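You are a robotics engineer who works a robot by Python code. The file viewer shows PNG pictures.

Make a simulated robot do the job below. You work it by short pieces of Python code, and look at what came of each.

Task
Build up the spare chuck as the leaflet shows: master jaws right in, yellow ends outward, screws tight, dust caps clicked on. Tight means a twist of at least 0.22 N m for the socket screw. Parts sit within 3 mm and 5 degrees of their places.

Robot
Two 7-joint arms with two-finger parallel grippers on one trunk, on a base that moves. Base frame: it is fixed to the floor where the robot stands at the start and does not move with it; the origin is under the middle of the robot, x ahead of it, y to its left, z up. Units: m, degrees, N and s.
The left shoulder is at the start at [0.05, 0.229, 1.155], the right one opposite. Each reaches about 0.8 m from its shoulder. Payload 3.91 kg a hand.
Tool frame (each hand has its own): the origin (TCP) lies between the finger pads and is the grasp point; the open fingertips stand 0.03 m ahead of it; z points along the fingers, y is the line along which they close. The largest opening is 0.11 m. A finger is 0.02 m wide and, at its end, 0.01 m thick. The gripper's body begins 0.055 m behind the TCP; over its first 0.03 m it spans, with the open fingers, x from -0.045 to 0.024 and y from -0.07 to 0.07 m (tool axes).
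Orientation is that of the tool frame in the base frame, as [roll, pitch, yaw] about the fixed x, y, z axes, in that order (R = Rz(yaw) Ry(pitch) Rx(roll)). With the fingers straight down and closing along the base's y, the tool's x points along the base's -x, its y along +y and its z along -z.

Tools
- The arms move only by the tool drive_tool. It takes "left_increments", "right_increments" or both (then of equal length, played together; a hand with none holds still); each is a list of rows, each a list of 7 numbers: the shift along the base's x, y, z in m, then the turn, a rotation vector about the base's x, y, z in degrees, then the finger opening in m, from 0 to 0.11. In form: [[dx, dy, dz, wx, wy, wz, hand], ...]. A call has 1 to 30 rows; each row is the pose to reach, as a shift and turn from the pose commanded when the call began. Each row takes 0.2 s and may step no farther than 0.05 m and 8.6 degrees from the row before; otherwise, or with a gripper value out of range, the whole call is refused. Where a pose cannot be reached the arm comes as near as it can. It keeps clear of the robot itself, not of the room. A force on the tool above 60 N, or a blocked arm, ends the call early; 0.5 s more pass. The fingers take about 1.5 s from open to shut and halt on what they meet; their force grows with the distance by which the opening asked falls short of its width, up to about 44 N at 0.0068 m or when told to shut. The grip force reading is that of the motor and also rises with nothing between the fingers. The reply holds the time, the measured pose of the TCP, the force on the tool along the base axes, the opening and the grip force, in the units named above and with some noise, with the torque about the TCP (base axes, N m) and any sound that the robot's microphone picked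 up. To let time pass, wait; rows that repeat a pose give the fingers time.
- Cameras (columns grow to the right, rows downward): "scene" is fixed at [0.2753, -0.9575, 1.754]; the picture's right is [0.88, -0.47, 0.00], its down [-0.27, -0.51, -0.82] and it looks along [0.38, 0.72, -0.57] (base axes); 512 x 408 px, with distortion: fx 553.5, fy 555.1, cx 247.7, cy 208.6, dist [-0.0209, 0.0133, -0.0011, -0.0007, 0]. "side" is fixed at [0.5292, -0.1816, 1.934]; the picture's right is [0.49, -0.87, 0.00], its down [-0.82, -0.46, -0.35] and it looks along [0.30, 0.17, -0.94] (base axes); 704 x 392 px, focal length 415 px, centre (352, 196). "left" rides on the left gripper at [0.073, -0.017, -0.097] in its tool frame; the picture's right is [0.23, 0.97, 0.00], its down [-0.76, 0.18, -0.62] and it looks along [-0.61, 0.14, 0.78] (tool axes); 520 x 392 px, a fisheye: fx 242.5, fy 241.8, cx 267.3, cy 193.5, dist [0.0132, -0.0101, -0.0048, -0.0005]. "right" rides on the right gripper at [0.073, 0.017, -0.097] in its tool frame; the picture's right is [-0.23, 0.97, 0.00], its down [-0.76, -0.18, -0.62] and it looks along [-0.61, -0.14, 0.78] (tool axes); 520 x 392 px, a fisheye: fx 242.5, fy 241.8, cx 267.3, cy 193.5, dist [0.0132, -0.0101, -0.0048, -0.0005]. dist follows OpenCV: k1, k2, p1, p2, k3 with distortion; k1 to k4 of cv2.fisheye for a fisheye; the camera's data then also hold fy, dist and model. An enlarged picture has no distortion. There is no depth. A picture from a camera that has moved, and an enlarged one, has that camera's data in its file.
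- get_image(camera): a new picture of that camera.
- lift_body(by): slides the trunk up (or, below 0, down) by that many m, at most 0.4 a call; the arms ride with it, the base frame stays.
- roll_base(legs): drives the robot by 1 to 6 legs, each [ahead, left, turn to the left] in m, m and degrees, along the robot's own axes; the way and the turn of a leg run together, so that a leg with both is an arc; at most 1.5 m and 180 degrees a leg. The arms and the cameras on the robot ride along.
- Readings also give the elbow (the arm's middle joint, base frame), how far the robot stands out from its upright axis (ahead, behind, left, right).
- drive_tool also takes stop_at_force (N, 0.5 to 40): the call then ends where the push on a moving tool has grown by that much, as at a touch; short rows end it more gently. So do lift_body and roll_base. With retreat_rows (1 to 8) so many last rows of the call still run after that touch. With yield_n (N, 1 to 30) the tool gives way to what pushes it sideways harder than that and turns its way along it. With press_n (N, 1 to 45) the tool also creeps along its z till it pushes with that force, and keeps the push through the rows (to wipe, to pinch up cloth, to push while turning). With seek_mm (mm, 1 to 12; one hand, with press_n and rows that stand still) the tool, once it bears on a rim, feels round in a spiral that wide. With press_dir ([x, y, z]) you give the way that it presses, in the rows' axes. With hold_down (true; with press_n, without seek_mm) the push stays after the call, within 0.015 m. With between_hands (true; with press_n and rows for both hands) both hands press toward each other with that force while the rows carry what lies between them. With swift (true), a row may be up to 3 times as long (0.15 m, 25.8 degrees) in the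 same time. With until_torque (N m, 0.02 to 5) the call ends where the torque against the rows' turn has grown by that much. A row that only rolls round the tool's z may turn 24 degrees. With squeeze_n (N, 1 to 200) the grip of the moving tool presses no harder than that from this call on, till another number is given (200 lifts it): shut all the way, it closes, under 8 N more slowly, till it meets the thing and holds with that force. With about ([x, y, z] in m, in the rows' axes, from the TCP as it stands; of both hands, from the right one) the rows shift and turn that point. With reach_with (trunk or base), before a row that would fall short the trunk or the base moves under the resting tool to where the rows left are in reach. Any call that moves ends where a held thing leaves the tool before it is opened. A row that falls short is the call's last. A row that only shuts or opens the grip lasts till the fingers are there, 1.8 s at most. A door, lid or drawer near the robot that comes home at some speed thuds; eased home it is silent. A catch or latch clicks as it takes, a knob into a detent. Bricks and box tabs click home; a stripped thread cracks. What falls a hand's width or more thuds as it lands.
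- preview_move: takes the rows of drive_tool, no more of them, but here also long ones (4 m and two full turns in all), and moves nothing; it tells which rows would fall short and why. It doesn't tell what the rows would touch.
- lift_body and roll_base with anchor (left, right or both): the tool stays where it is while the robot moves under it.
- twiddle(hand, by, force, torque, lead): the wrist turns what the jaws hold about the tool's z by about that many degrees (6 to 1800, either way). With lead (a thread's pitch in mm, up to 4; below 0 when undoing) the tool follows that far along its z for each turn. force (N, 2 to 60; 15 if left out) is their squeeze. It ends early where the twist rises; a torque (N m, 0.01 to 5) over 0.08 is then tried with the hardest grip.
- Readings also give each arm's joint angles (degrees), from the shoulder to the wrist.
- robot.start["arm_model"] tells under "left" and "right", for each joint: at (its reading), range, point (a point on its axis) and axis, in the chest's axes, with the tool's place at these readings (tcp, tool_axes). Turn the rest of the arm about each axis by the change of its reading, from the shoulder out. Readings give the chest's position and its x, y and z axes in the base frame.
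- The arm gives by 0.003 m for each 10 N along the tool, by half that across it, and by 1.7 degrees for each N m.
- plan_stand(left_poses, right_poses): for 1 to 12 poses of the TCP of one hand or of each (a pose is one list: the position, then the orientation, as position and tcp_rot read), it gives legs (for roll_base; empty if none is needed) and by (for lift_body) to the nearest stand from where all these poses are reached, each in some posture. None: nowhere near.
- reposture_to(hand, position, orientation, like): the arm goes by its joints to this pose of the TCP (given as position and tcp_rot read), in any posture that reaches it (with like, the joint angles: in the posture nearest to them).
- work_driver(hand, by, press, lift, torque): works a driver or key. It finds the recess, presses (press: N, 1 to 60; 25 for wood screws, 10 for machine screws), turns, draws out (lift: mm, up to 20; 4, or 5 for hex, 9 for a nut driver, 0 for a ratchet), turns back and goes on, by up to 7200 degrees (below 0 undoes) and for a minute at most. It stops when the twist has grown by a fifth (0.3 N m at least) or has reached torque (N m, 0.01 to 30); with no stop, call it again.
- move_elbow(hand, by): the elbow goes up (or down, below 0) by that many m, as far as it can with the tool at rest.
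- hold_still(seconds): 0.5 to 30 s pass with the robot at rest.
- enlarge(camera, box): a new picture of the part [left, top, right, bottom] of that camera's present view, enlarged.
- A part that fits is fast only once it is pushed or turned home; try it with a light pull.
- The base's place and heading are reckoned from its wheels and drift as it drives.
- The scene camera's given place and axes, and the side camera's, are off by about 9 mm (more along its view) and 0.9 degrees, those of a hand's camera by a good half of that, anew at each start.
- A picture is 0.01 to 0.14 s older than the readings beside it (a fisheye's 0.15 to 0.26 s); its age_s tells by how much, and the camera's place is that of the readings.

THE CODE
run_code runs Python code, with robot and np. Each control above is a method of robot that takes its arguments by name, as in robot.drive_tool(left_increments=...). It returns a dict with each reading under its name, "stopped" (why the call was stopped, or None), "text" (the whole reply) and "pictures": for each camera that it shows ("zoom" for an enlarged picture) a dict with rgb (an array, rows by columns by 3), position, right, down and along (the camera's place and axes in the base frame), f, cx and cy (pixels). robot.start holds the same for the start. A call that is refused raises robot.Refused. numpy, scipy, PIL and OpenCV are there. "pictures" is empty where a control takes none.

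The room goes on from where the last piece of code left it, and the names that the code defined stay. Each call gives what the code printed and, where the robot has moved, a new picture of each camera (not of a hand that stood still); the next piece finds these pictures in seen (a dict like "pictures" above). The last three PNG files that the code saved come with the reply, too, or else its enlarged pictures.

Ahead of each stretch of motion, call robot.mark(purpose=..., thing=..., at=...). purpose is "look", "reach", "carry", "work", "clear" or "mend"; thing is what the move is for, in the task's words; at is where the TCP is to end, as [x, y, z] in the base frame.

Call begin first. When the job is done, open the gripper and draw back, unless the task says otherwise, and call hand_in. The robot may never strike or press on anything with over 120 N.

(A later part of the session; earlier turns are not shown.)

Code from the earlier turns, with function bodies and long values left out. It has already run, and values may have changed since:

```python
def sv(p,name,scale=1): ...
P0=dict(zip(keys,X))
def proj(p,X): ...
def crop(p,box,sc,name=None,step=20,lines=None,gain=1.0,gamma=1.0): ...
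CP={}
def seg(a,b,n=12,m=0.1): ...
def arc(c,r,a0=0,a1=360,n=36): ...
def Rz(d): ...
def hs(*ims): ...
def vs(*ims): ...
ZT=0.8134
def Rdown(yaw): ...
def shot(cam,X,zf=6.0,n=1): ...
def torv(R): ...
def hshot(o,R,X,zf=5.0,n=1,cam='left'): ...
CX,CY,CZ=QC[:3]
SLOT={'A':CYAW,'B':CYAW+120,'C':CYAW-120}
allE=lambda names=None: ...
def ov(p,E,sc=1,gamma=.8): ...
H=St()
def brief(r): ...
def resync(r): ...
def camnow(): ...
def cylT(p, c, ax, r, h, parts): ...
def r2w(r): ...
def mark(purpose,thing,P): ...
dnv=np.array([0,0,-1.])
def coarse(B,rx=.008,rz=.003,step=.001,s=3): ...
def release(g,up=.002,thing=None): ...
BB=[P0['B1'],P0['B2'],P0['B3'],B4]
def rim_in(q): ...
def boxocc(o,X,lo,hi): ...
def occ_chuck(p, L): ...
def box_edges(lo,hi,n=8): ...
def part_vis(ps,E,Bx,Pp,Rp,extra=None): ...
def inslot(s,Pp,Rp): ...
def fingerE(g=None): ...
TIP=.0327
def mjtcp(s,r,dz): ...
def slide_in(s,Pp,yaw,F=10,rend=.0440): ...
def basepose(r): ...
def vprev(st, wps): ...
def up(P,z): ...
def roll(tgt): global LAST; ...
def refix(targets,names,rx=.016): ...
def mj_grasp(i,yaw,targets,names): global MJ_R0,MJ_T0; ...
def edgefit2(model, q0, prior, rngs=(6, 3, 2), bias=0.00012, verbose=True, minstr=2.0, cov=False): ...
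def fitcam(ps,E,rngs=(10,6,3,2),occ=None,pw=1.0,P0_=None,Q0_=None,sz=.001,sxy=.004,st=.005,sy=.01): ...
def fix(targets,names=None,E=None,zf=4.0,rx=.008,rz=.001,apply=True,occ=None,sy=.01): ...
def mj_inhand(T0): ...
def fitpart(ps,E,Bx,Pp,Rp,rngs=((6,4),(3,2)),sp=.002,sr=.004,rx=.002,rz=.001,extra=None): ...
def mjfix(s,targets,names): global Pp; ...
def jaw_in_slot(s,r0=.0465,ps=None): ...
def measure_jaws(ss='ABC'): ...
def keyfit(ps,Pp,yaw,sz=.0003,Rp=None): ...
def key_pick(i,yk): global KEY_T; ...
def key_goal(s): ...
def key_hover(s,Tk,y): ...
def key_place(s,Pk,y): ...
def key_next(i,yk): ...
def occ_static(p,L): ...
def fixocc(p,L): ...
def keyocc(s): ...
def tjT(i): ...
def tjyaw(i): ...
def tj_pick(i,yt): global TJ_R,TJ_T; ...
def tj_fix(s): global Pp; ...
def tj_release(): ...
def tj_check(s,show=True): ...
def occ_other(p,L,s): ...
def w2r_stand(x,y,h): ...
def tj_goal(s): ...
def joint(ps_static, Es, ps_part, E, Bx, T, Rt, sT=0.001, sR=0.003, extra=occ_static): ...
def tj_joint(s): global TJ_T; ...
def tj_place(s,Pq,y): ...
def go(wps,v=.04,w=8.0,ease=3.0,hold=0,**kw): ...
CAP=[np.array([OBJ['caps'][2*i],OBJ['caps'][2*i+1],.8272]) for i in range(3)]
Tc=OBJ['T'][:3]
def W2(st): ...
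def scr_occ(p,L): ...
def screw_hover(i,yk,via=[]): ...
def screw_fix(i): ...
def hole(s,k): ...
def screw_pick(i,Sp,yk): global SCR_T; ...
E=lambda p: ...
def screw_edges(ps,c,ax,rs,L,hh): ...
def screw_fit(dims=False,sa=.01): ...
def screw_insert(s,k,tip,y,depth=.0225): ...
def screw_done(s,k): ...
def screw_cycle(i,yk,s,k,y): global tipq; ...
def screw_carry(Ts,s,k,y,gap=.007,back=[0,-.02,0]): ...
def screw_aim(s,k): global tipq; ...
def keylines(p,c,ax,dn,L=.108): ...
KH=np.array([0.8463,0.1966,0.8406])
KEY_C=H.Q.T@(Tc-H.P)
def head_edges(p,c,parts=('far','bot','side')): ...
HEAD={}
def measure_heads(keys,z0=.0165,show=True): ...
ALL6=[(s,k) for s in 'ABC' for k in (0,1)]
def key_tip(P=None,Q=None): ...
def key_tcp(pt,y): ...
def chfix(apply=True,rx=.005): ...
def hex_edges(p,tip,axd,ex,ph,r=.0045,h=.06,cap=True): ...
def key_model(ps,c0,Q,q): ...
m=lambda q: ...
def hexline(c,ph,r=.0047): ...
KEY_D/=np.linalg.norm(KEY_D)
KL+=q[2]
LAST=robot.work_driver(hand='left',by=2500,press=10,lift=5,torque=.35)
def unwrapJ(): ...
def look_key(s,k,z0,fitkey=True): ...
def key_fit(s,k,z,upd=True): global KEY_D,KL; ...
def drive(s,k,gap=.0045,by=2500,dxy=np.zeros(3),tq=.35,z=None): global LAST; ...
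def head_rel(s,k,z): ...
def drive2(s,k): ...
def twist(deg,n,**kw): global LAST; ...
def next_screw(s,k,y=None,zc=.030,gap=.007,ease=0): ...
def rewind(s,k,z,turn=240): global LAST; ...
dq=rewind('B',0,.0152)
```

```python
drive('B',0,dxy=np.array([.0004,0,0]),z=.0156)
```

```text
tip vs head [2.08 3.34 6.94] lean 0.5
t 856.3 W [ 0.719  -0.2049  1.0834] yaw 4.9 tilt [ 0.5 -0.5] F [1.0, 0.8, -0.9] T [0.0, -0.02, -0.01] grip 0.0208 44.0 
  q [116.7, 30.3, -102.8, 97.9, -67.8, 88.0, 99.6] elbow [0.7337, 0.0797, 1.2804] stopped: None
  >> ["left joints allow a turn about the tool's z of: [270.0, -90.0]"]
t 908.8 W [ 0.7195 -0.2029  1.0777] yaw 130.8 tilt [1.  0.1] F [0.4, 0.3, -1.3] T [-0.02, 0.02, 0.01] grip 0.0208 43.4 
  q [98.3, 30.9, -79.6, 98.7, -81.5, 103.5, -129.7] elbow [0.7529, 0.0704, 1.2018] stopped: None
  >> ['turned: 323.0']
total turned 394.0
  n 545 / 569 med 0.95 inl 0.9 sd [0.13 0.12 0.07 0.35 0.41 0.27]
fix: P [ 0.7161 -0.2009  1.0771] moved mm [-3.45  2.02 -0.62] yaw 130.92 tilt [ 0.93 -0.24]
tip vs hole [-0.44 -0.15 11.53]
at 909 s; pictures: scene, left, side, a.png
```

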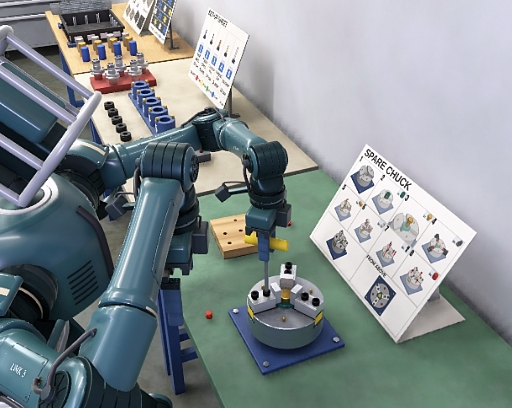

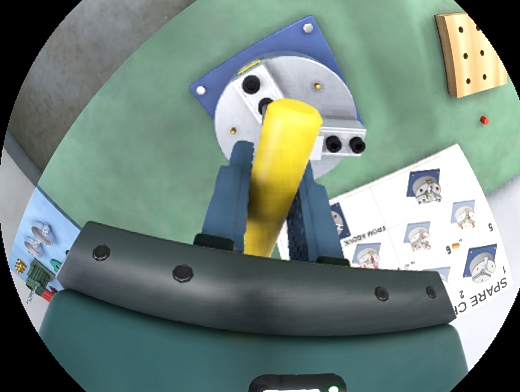

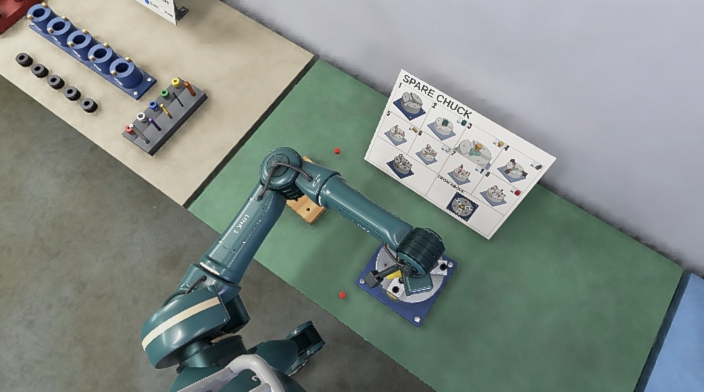

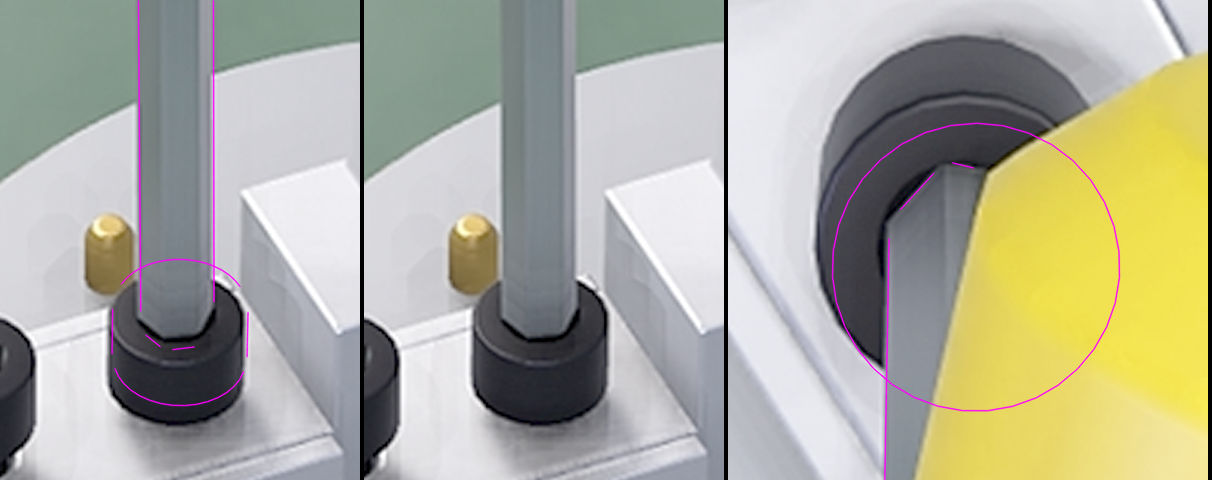

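```python
t=key_tip();d=t-HEAD['B',0];d[2]=0
drive('B',0,dxy=d*.9,z=.0122)
```

```text
tip vs head [-0.   -0.02 -0.67] lean 0.96
t 910.1 W [ 0.7164 -0.2021  1.0825] yaw 130.8 tilt [0.1 0.6] F [-0.3, 0.1, -0.5] T [0.01, 0.0, 0.02] grip 0.0208 44.2 
  q [101.5, 30.6, -82.8, 96.9, -78.4, 102.3, -131.0] elbow [0.7518, 0.0705, 1.2142] stopped: None
  >> ["left joints allow a turn about the tool's z of: [40.0, -310.0]"]
t 962.1 W [ 0.715  -0.2014  1.0679] yaw -26.3 tilt [ 0.2 -1.8] F [0.3, -0.9, 0.7] T [-0.08, -0.04, 0.02] grip 0.0208 43.6 
  q [111.4, 32.4, -97.7, 99.9, -72.1, 89.1, 70.1] elbow [0.7434, 0.0865, 1.2542] stopped: the twist has grown
  >> ['turned: 621.0', 'stopped: the twist has grown']
total turned 1015.0
  n 1019 / 1065 med 1.03 inl 0.69 sd [0.05 0.06 0.04 0.22 0.19 0.16]
fix: P [ 0.7195 -0.2028  1.0707] moved mm [ 4.55 -1.45  2.79] yaw -27.85 tilt [-0.25 -1.32]
tip vs hole [-0.01 -0.84  5.09]
at 962 s; pictures: scene, left, side, a.png
```

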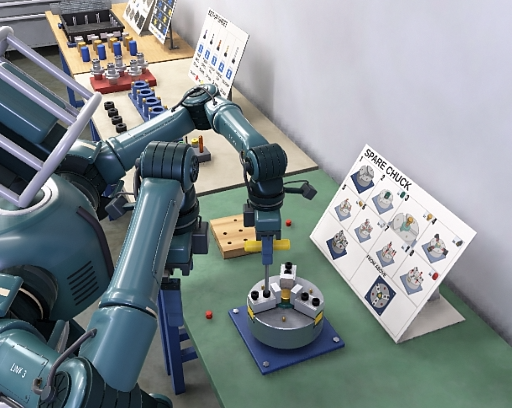

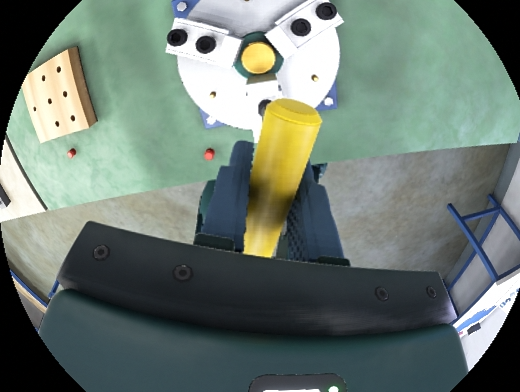

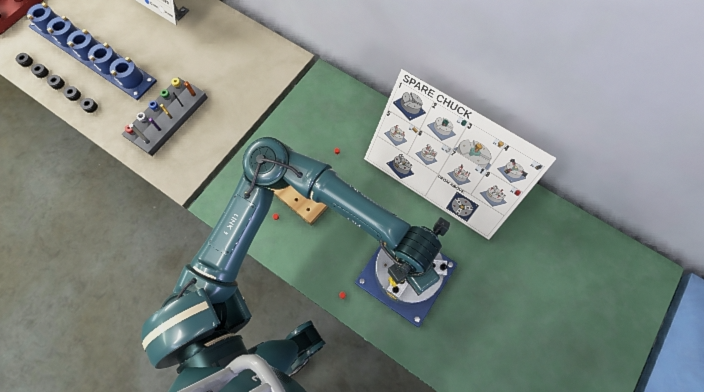

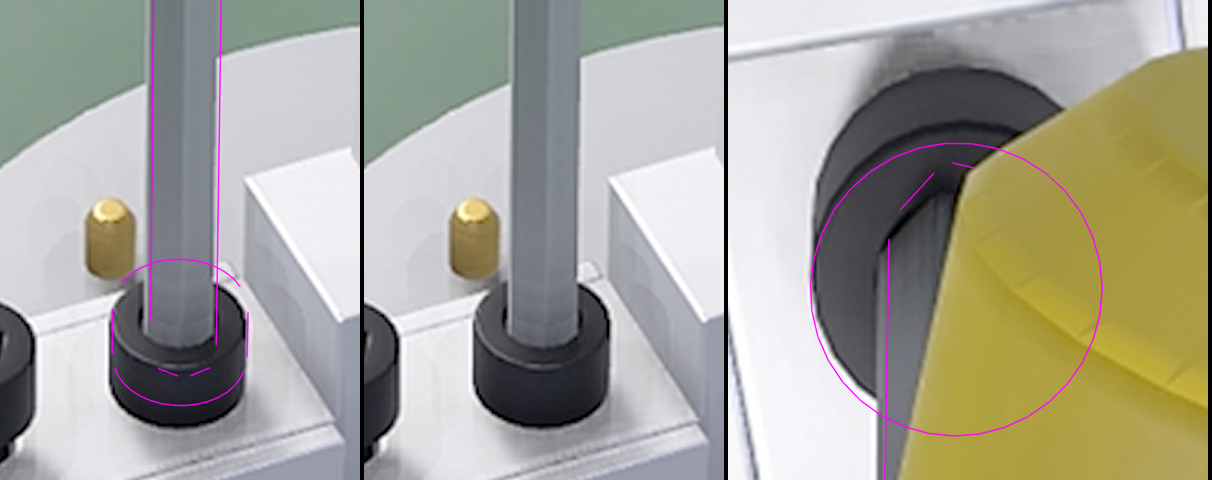

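```python
next_screw('B',1);key_fit('B',1,.017);dq=head_rel('B',1,.0165)
```

```text
t 964.1 W [ 0.6901 -0.2029  1.0909] yaw -26.4 tilt [ 0.4 -0.4] F [-0.6, 0.2, -0.4] T [0.02, 0.02, 0.03] grip 0.0208 44.2 
  q [113.8, 30.8, -96.0, 102.6, -69.3, 91.5, 74.7] elbow [0.739, 0.0809, 1.2676] stopped: None
  >> ["left joints allow a turn about the tool's z of: [250.0, -120.0]"]
  n 1268 / 1308 med 1.05 inl 0.76 sd [0.05 0.06 0.05 0.2  0.18 0.16]
fix: P [ 0.6912 -0.2019  1.0902] moved mm [-0.35  0.57  0.67] yaw -26.37 tilt [ 0.14 -0.05]
  n 85 / 85 med 0.3 inl 1.0 sd [0.05 0.07 0.11]
key moved in hand [-0.67 -0.37  0.82]
tip vs head [-0.52  1.07  6.86]
  n 31 / 32 med 0.84 inl 0.97 sd [0.1  0.11 0.1 ]
head by hand camera [0.67 0.28 0.  ]
at 964 s; pictures: scene, left, side, a.png, b.png
```

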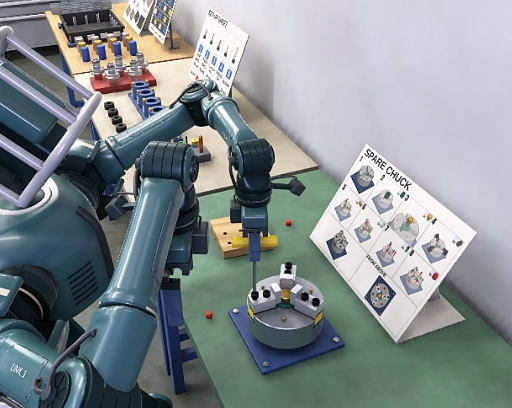

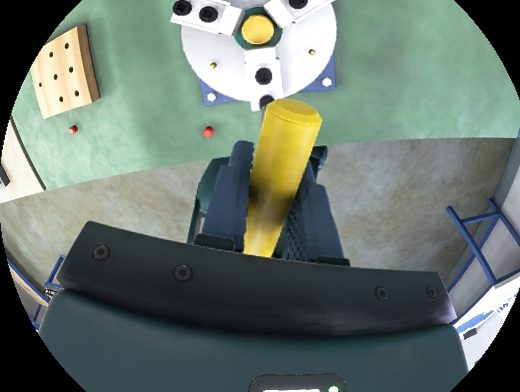

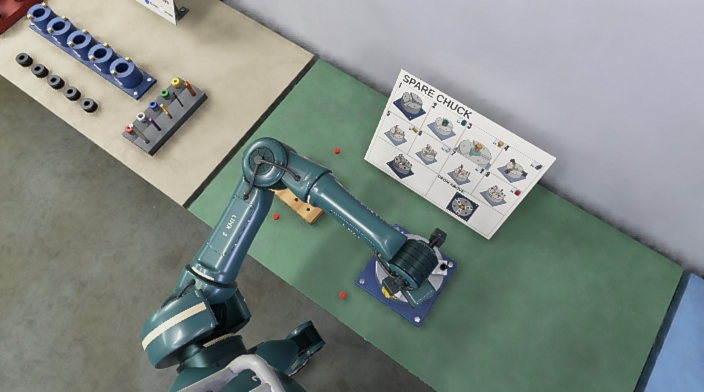

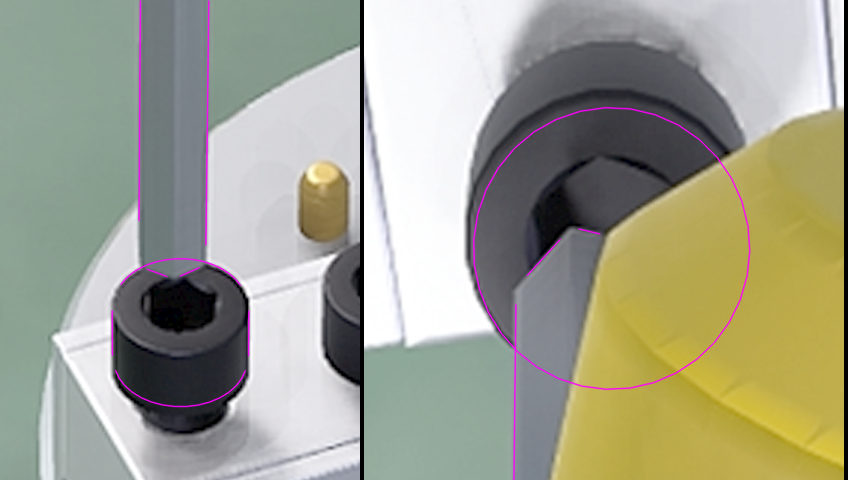

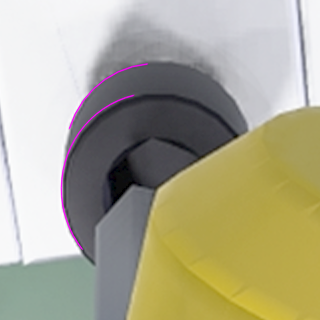

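```python
print('key in hand',(KEY_C+KEY_D*KL)*1000)
drive('B',1,dxy=.7*dq)
```

```text
key in hand [ -2.003   -1.7229 129.5389]
tip vs head [-1.    0.87  6.86] lean 0.15
t 965.0 W [ 0.6935 -0.2013  1.0879] yaw -26.4 tilt [ 0.5 -0.4] F [0.3, 0.0, 0.0] T [0.0, 0.01, 0.0] grip 0.0208 43.7 
  q [113.5, 30.8, -96.2, 102.5, -69.6, 91.3, 74.5] elbow [0.7385, 0.0797, 1.2656] stopped: None
  >> ["left joints allow a turn about the tool's z of: [250.0, -120.0]"]
t 1025.6 W [ 0.6953 -0.2004  1.081 ] yaw 119.4 tilt [0.9 1. ] F [-0.7, -0.3, -1.4] T [0.01, 0.0, 0.0] grip 0.0208 43.8 
  q [97.6, 29.7, -77.7, 102.6, -80.6, 105.3, -135.9] elbow [0.7564, 0.0636, 1.2] stopped: None
  >> ['turned: 451.0']
total turned 451.0
  n 639 / 664 med 1.19 inl 0.77 sd [0.12 0.12 0.06 0.35 0.38 0.3 ]
fix: P [ 0.6904 -0.2005  1.0793] moved mm [-4.87 -0.08 -1.7 ] yaw 119.45 tilt [0.92 0.78]
tip vs hole [ 0.45 -0.55 12.95]
at 1026 s; pictures: scene, left, side, a.png
```

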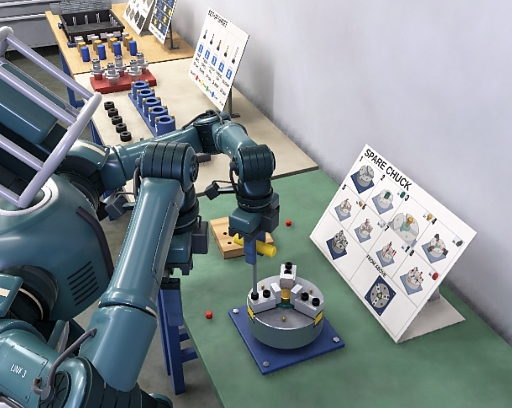

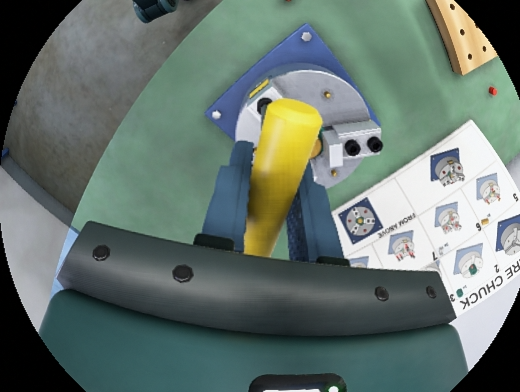

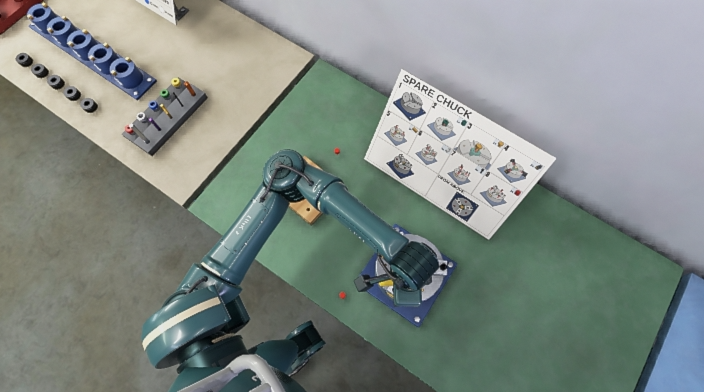

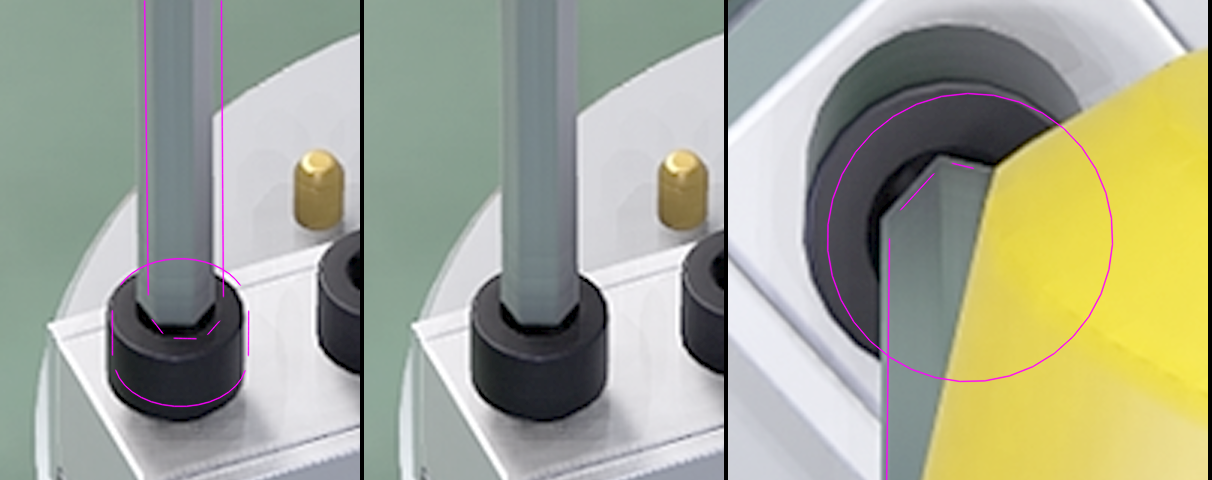

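```python
t=key_tip();d=t-HEAD['B',1];d[2]=0
drive('B',1,dxy=d*.95,z=.0128)
```

```text
tip vs head [ 0.05 -0.03  0.15] lean 1.2
t 1026.7 W [ 0.6919 -0.1964  1.0835] yaw 119.2 tilt [ 0.5 -0.1] F [0.0, 0.0, -0.6] T [0.01, 0.0, -0.01] grip 0.0208 43.8 
  q [99.8, 31.1, -80.1, 103.0, -78.7, 102.6, -136.8] elbow [0.7538, 0.0696, 1.2095] stopped: None
  >> ["left joints allow a turn about the tool's z of: [30.0, -340.0]"]
t 1075.4 W [ 0.6899 -0.1995  1.0764] yaw 117.9 tilt [1.3 0.7] F [0.2, 0.7, 0.6] T [0.01, 0.03, 0.01] grip 0.0208 44.2 
  q [97.2, 30.0, -78.3, 103.3, -81.2, 104.4, -137.2] elbow [0.7554, 0.0656, 1.2001] stopped: None
  >> ['turned: 734.0']
total turned 1185.0
  n 642 / 670 med 1.15 inl 0.79 sd [0.13 0.12 0.06 0.35 0.4  0.3 ]
fix: P [ 0.6901 -0.2     1.0763] moved mm [ 0.15 -0.56 -0.16] yaw 118.06 tilt [1.1 0.6]
tip vs hole [ 0.43 -0.5   9.9 ]
at 1075 s; pictures: scene, side, a.png
```

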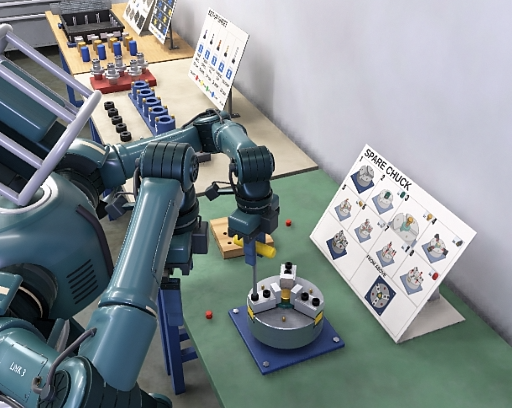

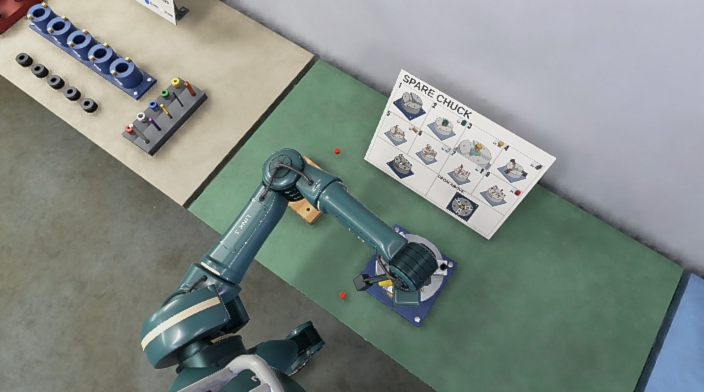

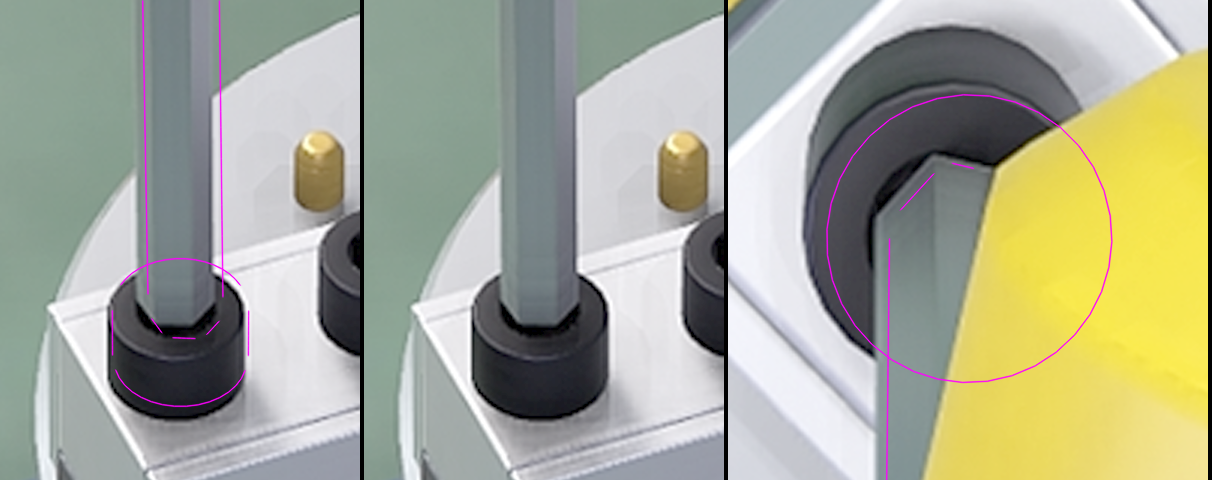

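```python
t=key_tip();d=t-HEAD['B',1];d[2]=0
drive('B',1,dxy=d*.95,z=.0100)
```

```text
tip vs head [ 0.05 -0.03 -0.1 ] lean 1.26
t 1076.5 W [ 0.6922 -0.1986  1.0796] yaw 118.0 tilt [0.3 0.3] F [0.6, 1.4, -1.3] T [0.02, -0.02, -0.01] grip 0.0208 43.9 
  q [100.2, 31.0, -81.0, 102.8, -78.4, 102.0, -138.3] elbow [0.7555, 0.0703, 1.2076] stopped: None
  >> ["left joints allow a turn about the tool's z of: [30.0, -340.0]"]
t 1095.7 W [ 0.6893 -0.199   1.0691] yaw -110.6 tilt [-0.9  0. ] F [-0.1, 0.1, -0.9] T [-0.01, -0.01, 0.03] grip 0.0208 44.3 
  q [104.6, 31.6, -88.4, 103.1, -74.9, 95.9, -8.1] elbow [0.7485, 0.0781, 1.2268] stopped: the twist has grown
  >> ['turned: 99.0', 'stopped: the twist has grown']
total turned 1284.0
  n 1041 / 1049 med 1.15 inl 0.72 sd [0.08 0.08 0.06 0.27 0.29 0.25]
fix: P [ 0.6899 -0.2012  1.0705] moved mm [ 0.59 -2.16  1.41] yaw -110.75 tilt [-0.65  0.05]
tip vs hole [-0.84  0.93  4.1 ]
at 1096 s; pictures: scene, left, side, a.png
```

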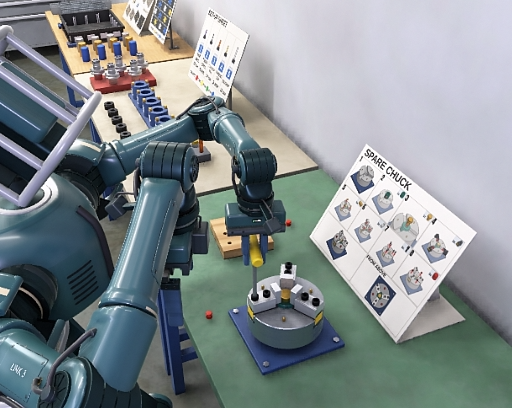

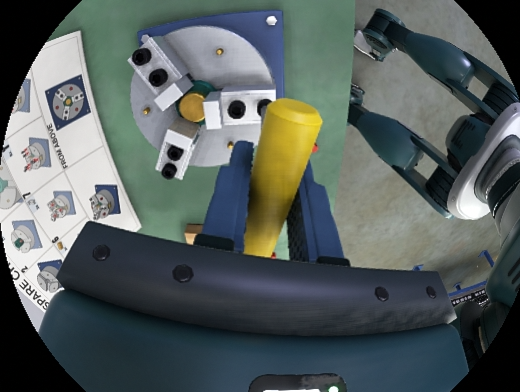

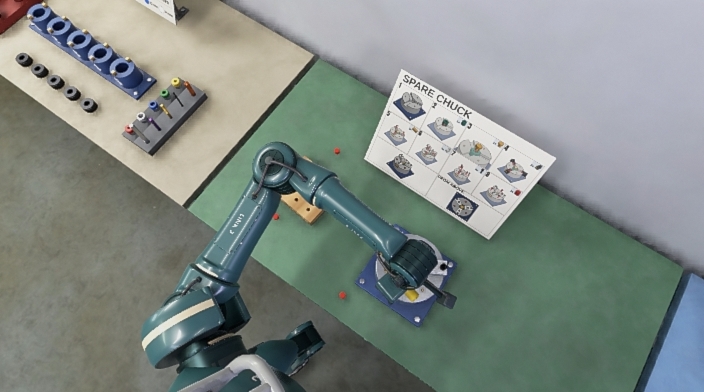

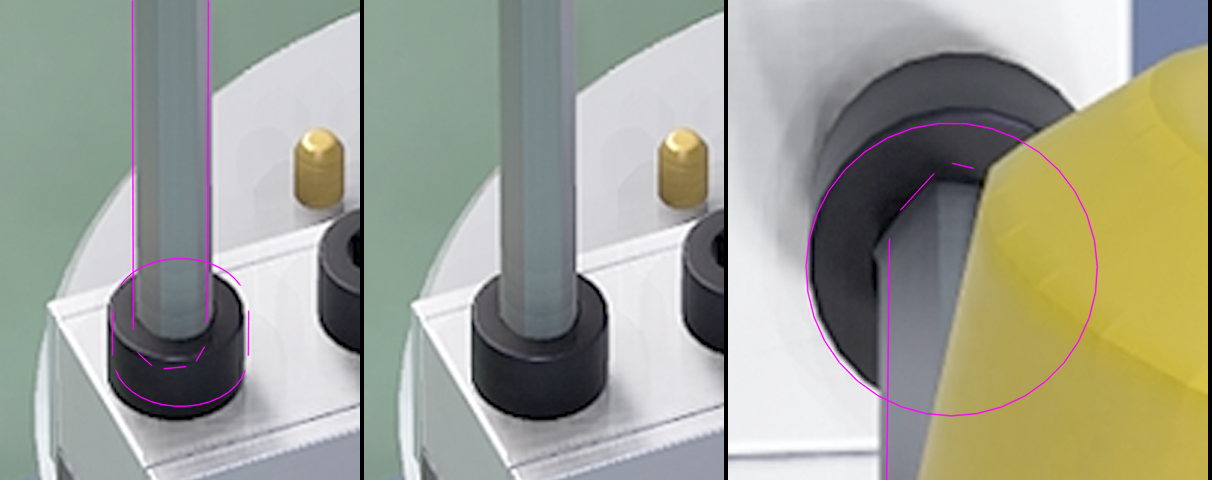

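```python
yk=349.2
Th=key_tcp(KH+[0,0,.007],yk);mark('carry','T-handle hex key',Th-[0,0,.029])
t=torv(H.Q@Rdown(H.yaw).T)
go([(H.P+[0,0,.009],None,None,.002,t),(up(H.P,1.105),None,None,.015),(np.r_[.6*Th[:2]+.4*H.P[:2],1.09],yk-25,None,.08),(Th+[0,0,.04],yk,None,.025),(Th,yk,None,0)],v=.037,hold=1)
ps=fix([P0['blk%d'%k] for k in (1,2,3,4)]+[BB[3],BB[0]],['blk','bolts'],zf=3.5,rx=.006)
def key_at_block():
    global KEY_D,KL
    sc_=shot('scene',key_tip()+[0,0,.005],n=3);pk=hshot(*camnow(),key_tip(),6,n=3);c0=H.P+H.Q@KEY_C
    m=lambda q:key_model([sc_,pk],c0,H.Q,q)[0]
    q=edgefit2(m,np.zeros(3),lambda q:q/[.001,.001,.001],rngs=(8,5,3,2));print('key moved in hand',(q*1000).round(2))
    u,v=proj(sc_,KH)[0];u2,v2=proj(pk,key_tip())[0];E=m(q)
    KEY_D=KEY_D+[q[0]/.13,q[1]/.13,0];KEY_D/=np.linalg.norm(KEY_D);KL+=q[2]
    print('tip vs hole',((key_tip()-KH)*1000).round(2),'in hand',(KEY_C+KEY_D*KL)*1000)
    sv(hs(crop(sc_,(u-40,v-60,u+40,v+30),5,step=0,gamma=.8,lines=[L for p,L in E if p is sc_]+[arc(KH,.005)]),crop(pk,(u2-60,v2-70,u2+60,v2+42),4,step=0,gamma=.8,lines=[L for p,L in E if p is pk]+[arc(KH,.005)])),'a.png')
    return sc_,pk
sc_,pk=key_at_block()
```

```text
t 1100.0 W [0.8482 0.1943 0.9762] yaw -10.8 tilt [ 0.2 -0.2] F [0.1, 0.6, -1.6] T [0.0, 0.02, 0.02] grip 0.0208 43.5 
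  q [97.7, 91.9, -95.1, 99.9, -89.7, 92.3, 27.3] elbow [0.6152, 0.3489, 1.1567] stopped: None
  >> ["left joints allow a turn about the tool's z of: [200.0, -140.0]"]
  n 274 / 275 med 0.44 inl 0.93 sd [0.16 0.09 0.16 0.35 0.64 0.2 ]
fix: P [0.8492 0.1967 0.9777] moved mm [1.27 2.12 0.57] yaw -10.71 tilt [0.04 0.1 ]
  n 85 / 85 med 1.34 inl 0.86 sd [0.07 0.07 0.12]
key moved in hand [ 0.48 -0.37  0.05]
tip vs hole [1.9  2.62 7.53] in hand [ -1.5235  -2.0979 129.5834]
at 1100 s; pictures: scene, left, side, a.png
```

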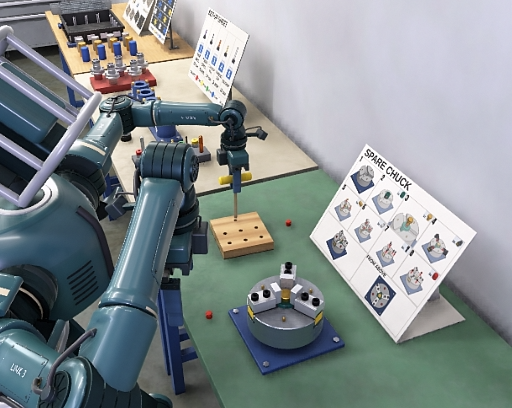

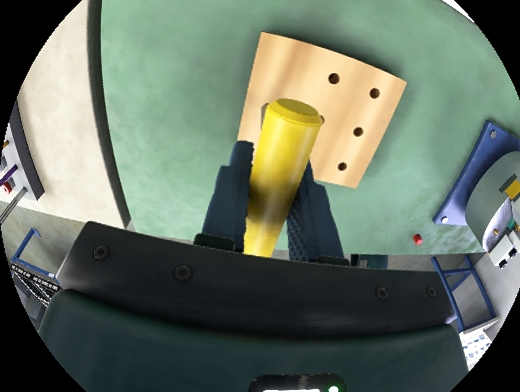

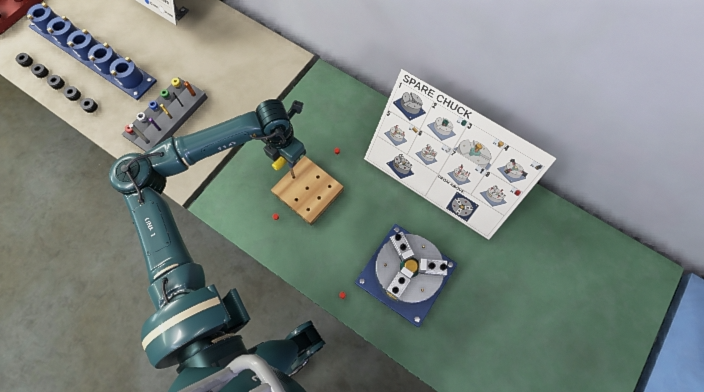

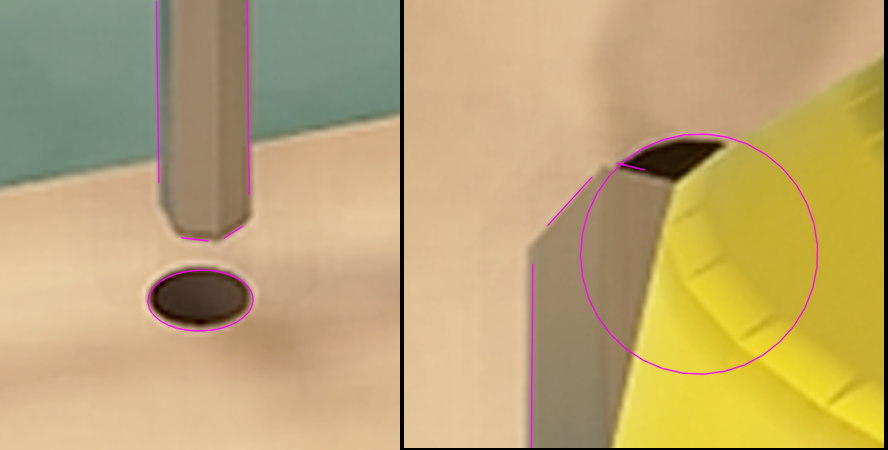

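```python
T=key_tcp(KH,yk)
r=go([(T+[0,0,.003],yk,None,.001),(T+[0,0,-.022],yk,None,0)],v=.005,ease=1.5,stop_at_force=5)
print('depth by reading',((T[2]-r2w(r)[0][2])*1000).round(1))
sc_=shot('scene',KH+[0,0,.005],n=2);u,v=proj(sc_,KH)[0]
sv(crop(sc_,(u-40,v-60,u+40,v+30),4,step=0,gamma=.8),'a.png')
```

```text
t 1102.0 W [0.8477 0.1955 0.9483] yaw -10.8 tilt [ 0.1 -0.3] F [0.7, 0.8, 0.1] T [0.11, -0.04, 0.02] grip 0.0208 44.1 
  q [94.4, 91.9, -97.2, 100.5, -90.5, 87.0, 27.8] elbow [0.6135, 0.3508, 1.1561] stopped: None
  >> ["left joints allow a turn about the tool's z of: [200.0, -140.0]"]
depth by reading 21.9
at 1102 s; pictures: scene, left, side, a.png
```

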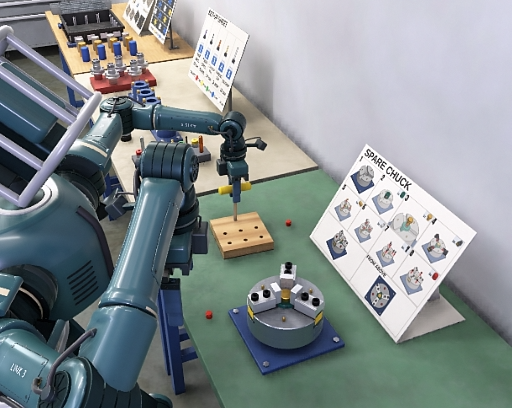

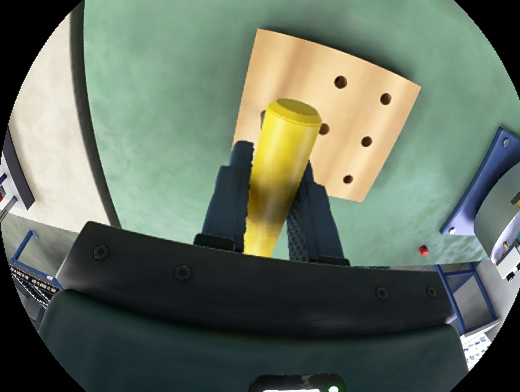

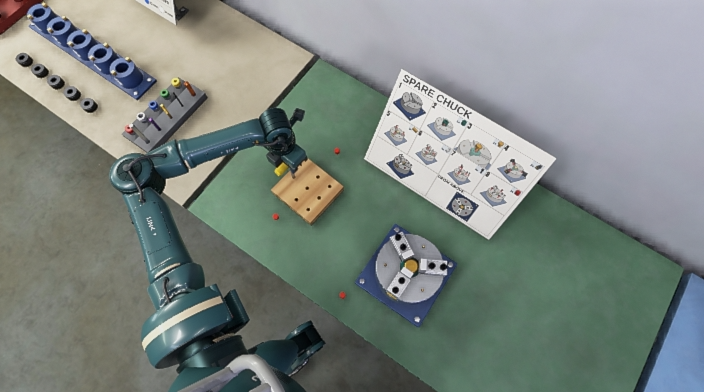

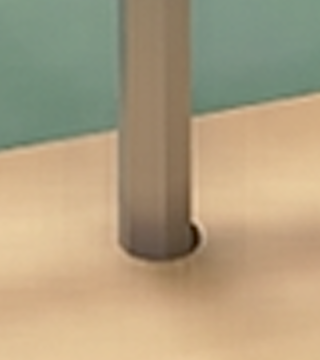

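```python
HEAD0=dict(HEAD);measure_heads(ALL6,z0=.0102)
ims=[]
for X in [CP['n1'],CP['n2'],CP['n3']]+[np.array(c) for c in CAP]:
    X=np.array(X);print(X)
    p=shot('scene',X,n=3);u,v=proj(p,X)[0];q_=shot('side',X,n=3);u2,v2=proj(q_,X)[0]
    ims.append(vs(crop(p,(u-35,v-25,u+35,v+45),3,step=0,lines=[X[None]]),crop(q_,(u2-21,v2-21,u2+21,v2+21),5,step=0,lines=[X[None]])))
sv(hs(*ims),'b.png')
z=robot.enlarge(camera='scene',box=[400,215,485,300])['pictures']['zoom'];sv(z['rgb'],'c.png')
```

```text
A 0 head top vs hole mm [-0.04  1.07 11.28]
A 1 head top vs hole mm [ 0.25  0.96 10.85]
B 0 head top vs hole mm [-0.59 -0.35 10.86]
B 1 head top vs hole mm [-0.64 -0.07 10.97]
C 0 head top vs hole mm [-0.12 -0.62 10.84]
C 1 head top vs hole mm [-0.47 -0.64 10.78]
[ 0.7387 -0.1512  0.9143]
[ 0.8265 -0.2133  0.9146]
[ 0.729  -0.2584  0.9146]
[0.9871 0.1368 0.8272]
[0.7254 0.1835 0.8272]
[ 0.6301 -0.0884  0.8272]
at 1102 s; pictures: a.png, b.png, c.png
```

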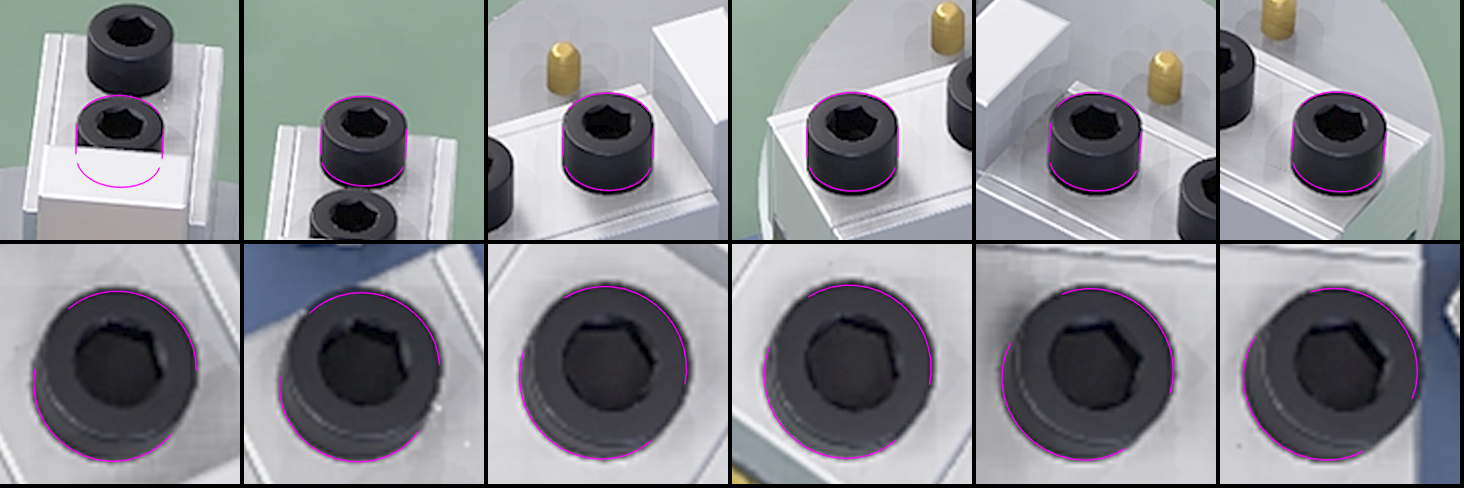

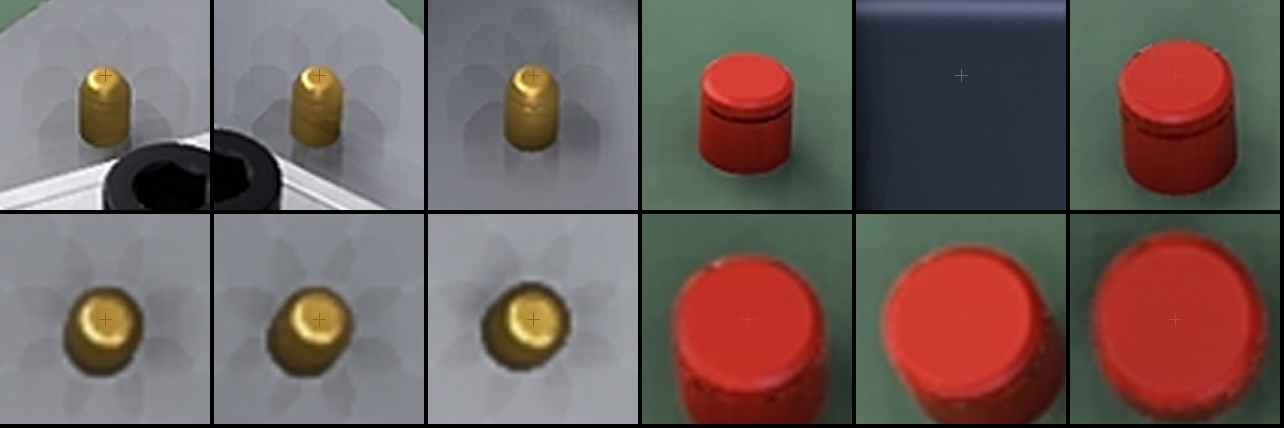

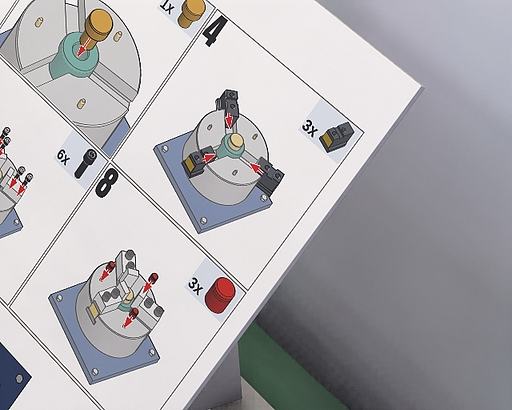

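```python
HB=[([-.03,-.075,-.13],[.03,.075,-.052]),([-.055,-.025,-.13],[-.02,.025,-.06]),([.05,-.045,-.135],[.11,.005,-.078]),([-.012,-.035,-.052],[.010,.035,.033])]
ax=Rz(-10.7)@[1,0,0]
OB=[np.array([Tc+ax*t+.011*(np.cos(a)*np.cross(ax,[0,0,1])+np.sin(a)*np.array([0,0,1])) for t in np.linspace(-.045,.045,19) for a in np.linspace(0,6.28,12)]),
    seg(KH,Tc,20,0),arc([CX,CY,CZ],.081,n=90)]
for s in 'ABC':
    OB.append(np.array([np.array([CX,CY,0])+Rz(SLOT[s])@[r_,w,z] for r_ in np.linspace(.015,.09,16) for w in (-.016,.016) for z in (.91,.937,.95)]))
OB.append(seg([1.006,.054,.817],[1.15,.045,1.08],30,0));OB.append(np.vstack([seg(P0['blk%d'%k],P0['blk%d'%(k%4+1)],20,0) for k in (1,2,3,4)]))
OBS=np.vstack(OB)
def clear(P,y,O=OBS):
    x=(O-P)@Rdown(y);return min(np.linalg.norm(np.maximum(np.maximum(np.array(lo)-x,x-np.array(hi)),0),axis=1).min() for lo,hi in HB)
for i in range(3):
    P=up(np.array(CAP[i]),ZT+.004+TIP);print(i,[(y,int(clear(P,y)*1000)) for y in range(150,420,15)])
for n in ('n1','n2','n3'):
    P=up(CP[n],CZ+.004+TIP);O=np.vstack(OB[3:6]);print(n,[(y,int(clear(P,y,O)*1000)) for y in range(150,420,15)])
b=basepose(LAST)
print(vprev((b[0],b[1],b[2],0),[(up(H.P,1.02),349),(up(np.array(CAP[0]),1.0),349),(up(np.array(CAP[0]),.85),349),(up(np.array(CAP[0]),1.0),349),(up(CP['n2'],1.0),349),(up(CP['n2'],.94),349)]))
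```

```text
0 [(150, 0), (165, 8), (180, 32), (195, 26), (210, 30), (225, 25), (240, 26), (255, 30), (270, 25), (285, 8), (300, 4), (315, 7), (330, 28), (345, 48), (360, 32), (375, 26), (390, 30), (405, 25)]
1 [(150, 22), (165, 15), (180, 20), (195, 20), (210, 14), (225, 11), (240, 10), (255, 0), (270, 0), (285, 0), (300, 0), (315, 4), (330, 2), (345, 0), (360, 0), (375, 0), (390, 6), (405, 12)]
2 [(150, 41), (165, 38), (180, 26), (195, 21), (210, 18), (225, 23), (240, 20), (255, 18), (270, 1), (285, 0), (300, 0), (315, 16), (330, 22), (345, 24), (360, 26), (375, 21), (390, 18), (405, 23)]
n1 [(150, 1), (165, 1), (180, 2), (195, 2), (210, 1), (225, 1), (240, 2), (255, 1), (270, 3), (285, 7), (300, 9), (315, 4), (330, 2), (345, 2), (360, 1), (375, 0), (390, 1), (405, 1)]
n2 [(150, 3), (165, 7), (180, 9), (195, 4), (210, 2), (225, 1), (240, 1), (255, 0), (270, 1), (285, 1), (300, 1), (315, 1), (330, 2), (345, 6), (360, 8), (375, 3), (390, 0), (405, 1)]
n3 [(150, 1), (165, 1), (180, 2), (195, 1), (210, 2), (225, 6), (240, 8), (255, 3), (270, 0), (285, 1), (300, 2), (315, 2), (330, 1), (345, 1), (360, 2), (375, 1), (390, 3), (405, 7)]
every row is in reach
at 1102 s; pictures: scene, side
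```

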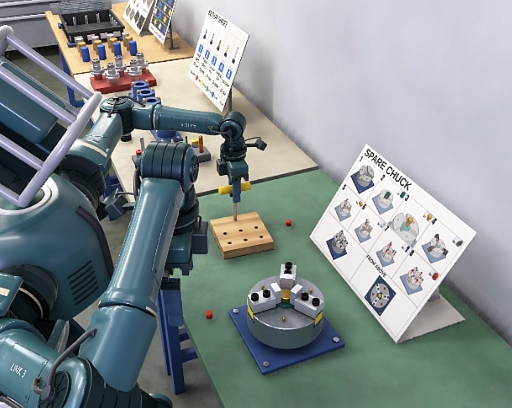

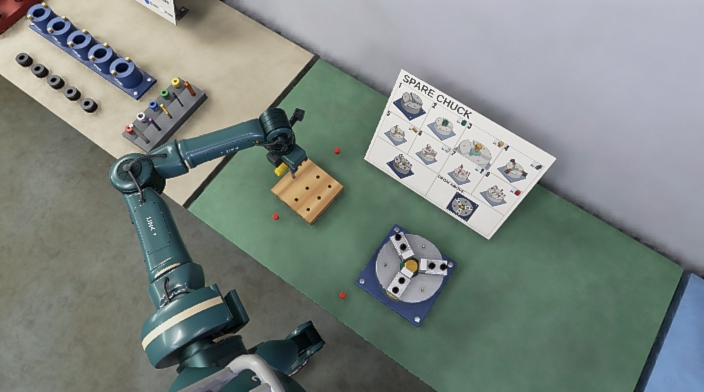

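```python
CAP=[np.array(c,float) for c in CAP]
mark('clear','T-handle hex key',up(H.P,1.01));release(.040,.0)
def cap_T(C,y): return up(C,ZT+.0042+TIP)+Rdown(y)@[.0012,0,0]
yk=349;Tg=cap_T(CAP[0],yk);mark('reach','dust cap',Tg)
go([(up(H.P,1.015),None,.042,.02),(up(Tg,1.005),yk,.036,.045),(Tg+[0,0,.06],yk,.034,.01),(Tg+[0,0,.02],yk,.034,0)],hold=1)
def cap_edges(p,c,ax=None,parts=('far','bot','side')):
    return cylT(p,c,dnv if ax is None else ax,.0075,.0138,list(parts))
def cap_fix(i):
    pk=hshot(*camnow(),CAP[i]+[0,0,-.005],5,n=2)
    m=lambda q:cap_edges(pk,CAP[i]+q)
    d=coarse(m(np.zeros(3)),.004,0,.0005,2);q=edgefit2(m,d,lambda q:q/[.003,.003,.0002],rngs=(6,4,3));print('cap off mm',(q*1000).round(2))
    return CAP[i]+q,ov(pk,[L for p,L in m(q)],.7)
ps=fix([P0['blk%d'%k] for k in (1,2,3,4)]+[BB[3],BB[0]],['blk','bolts'],zf=3.5,rx=.006,apply=False)
Cp,im=cap_fix(0)
sv(hs(*[ov(z,allE(),.45) for z in ps[:4]],im),'a.png')
```

```text
t 1102.8 W [0.8477 0.1954 0.9483] yaw -10.8 tilt [ 0.1 -0.3] F [0.6, 0.9, 0.2] T [0.0, -0.01, 0.0] grip 0.0394 0.1 
  q [94.4, 91.9, -97.2, 100.5, -90.5, 87.0, 27.8] elbow [0.6135, 0.3508, 1.1561] stopped: None
  >> ["left joints allow a turn about the tool's z of: [200.0, -140.0]"]
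t 1106.0 W [0.9898 0.136  0.8704] yaw -11.1 tilt [-0.2 -0.4] F [-0.2, -0.6, 0.0] T [0.01, 0.0, -0.05] grip 0.0339 0.0 
  q [81.0, 59.6, -94.6, 54.1, -86.0, 77.3, 13.0] elbow [0.7274, 0.223, 1.126] stopped: None
  >> ["left joints allow a turn about the tool's z of: [180.0, -160.0]"]
  n 78 / 96 med 1.5 inl 0.58 sd [1.48 0.65 0.94 1.46 4.44 1.72]
fix: P [0.9804 0.13   0.8714] moved mm [-7.89 -6.65  1.12] yaw -10.50 tilt [-0.27  0.24]
  n 52 / 52 med 2.22 inl 0.44 sd [0.18 0.06 0.2 ]
cap off mm [-0.19  0.04  0.05]
at 1106 s; pictures: scene, left, side, a.png
```

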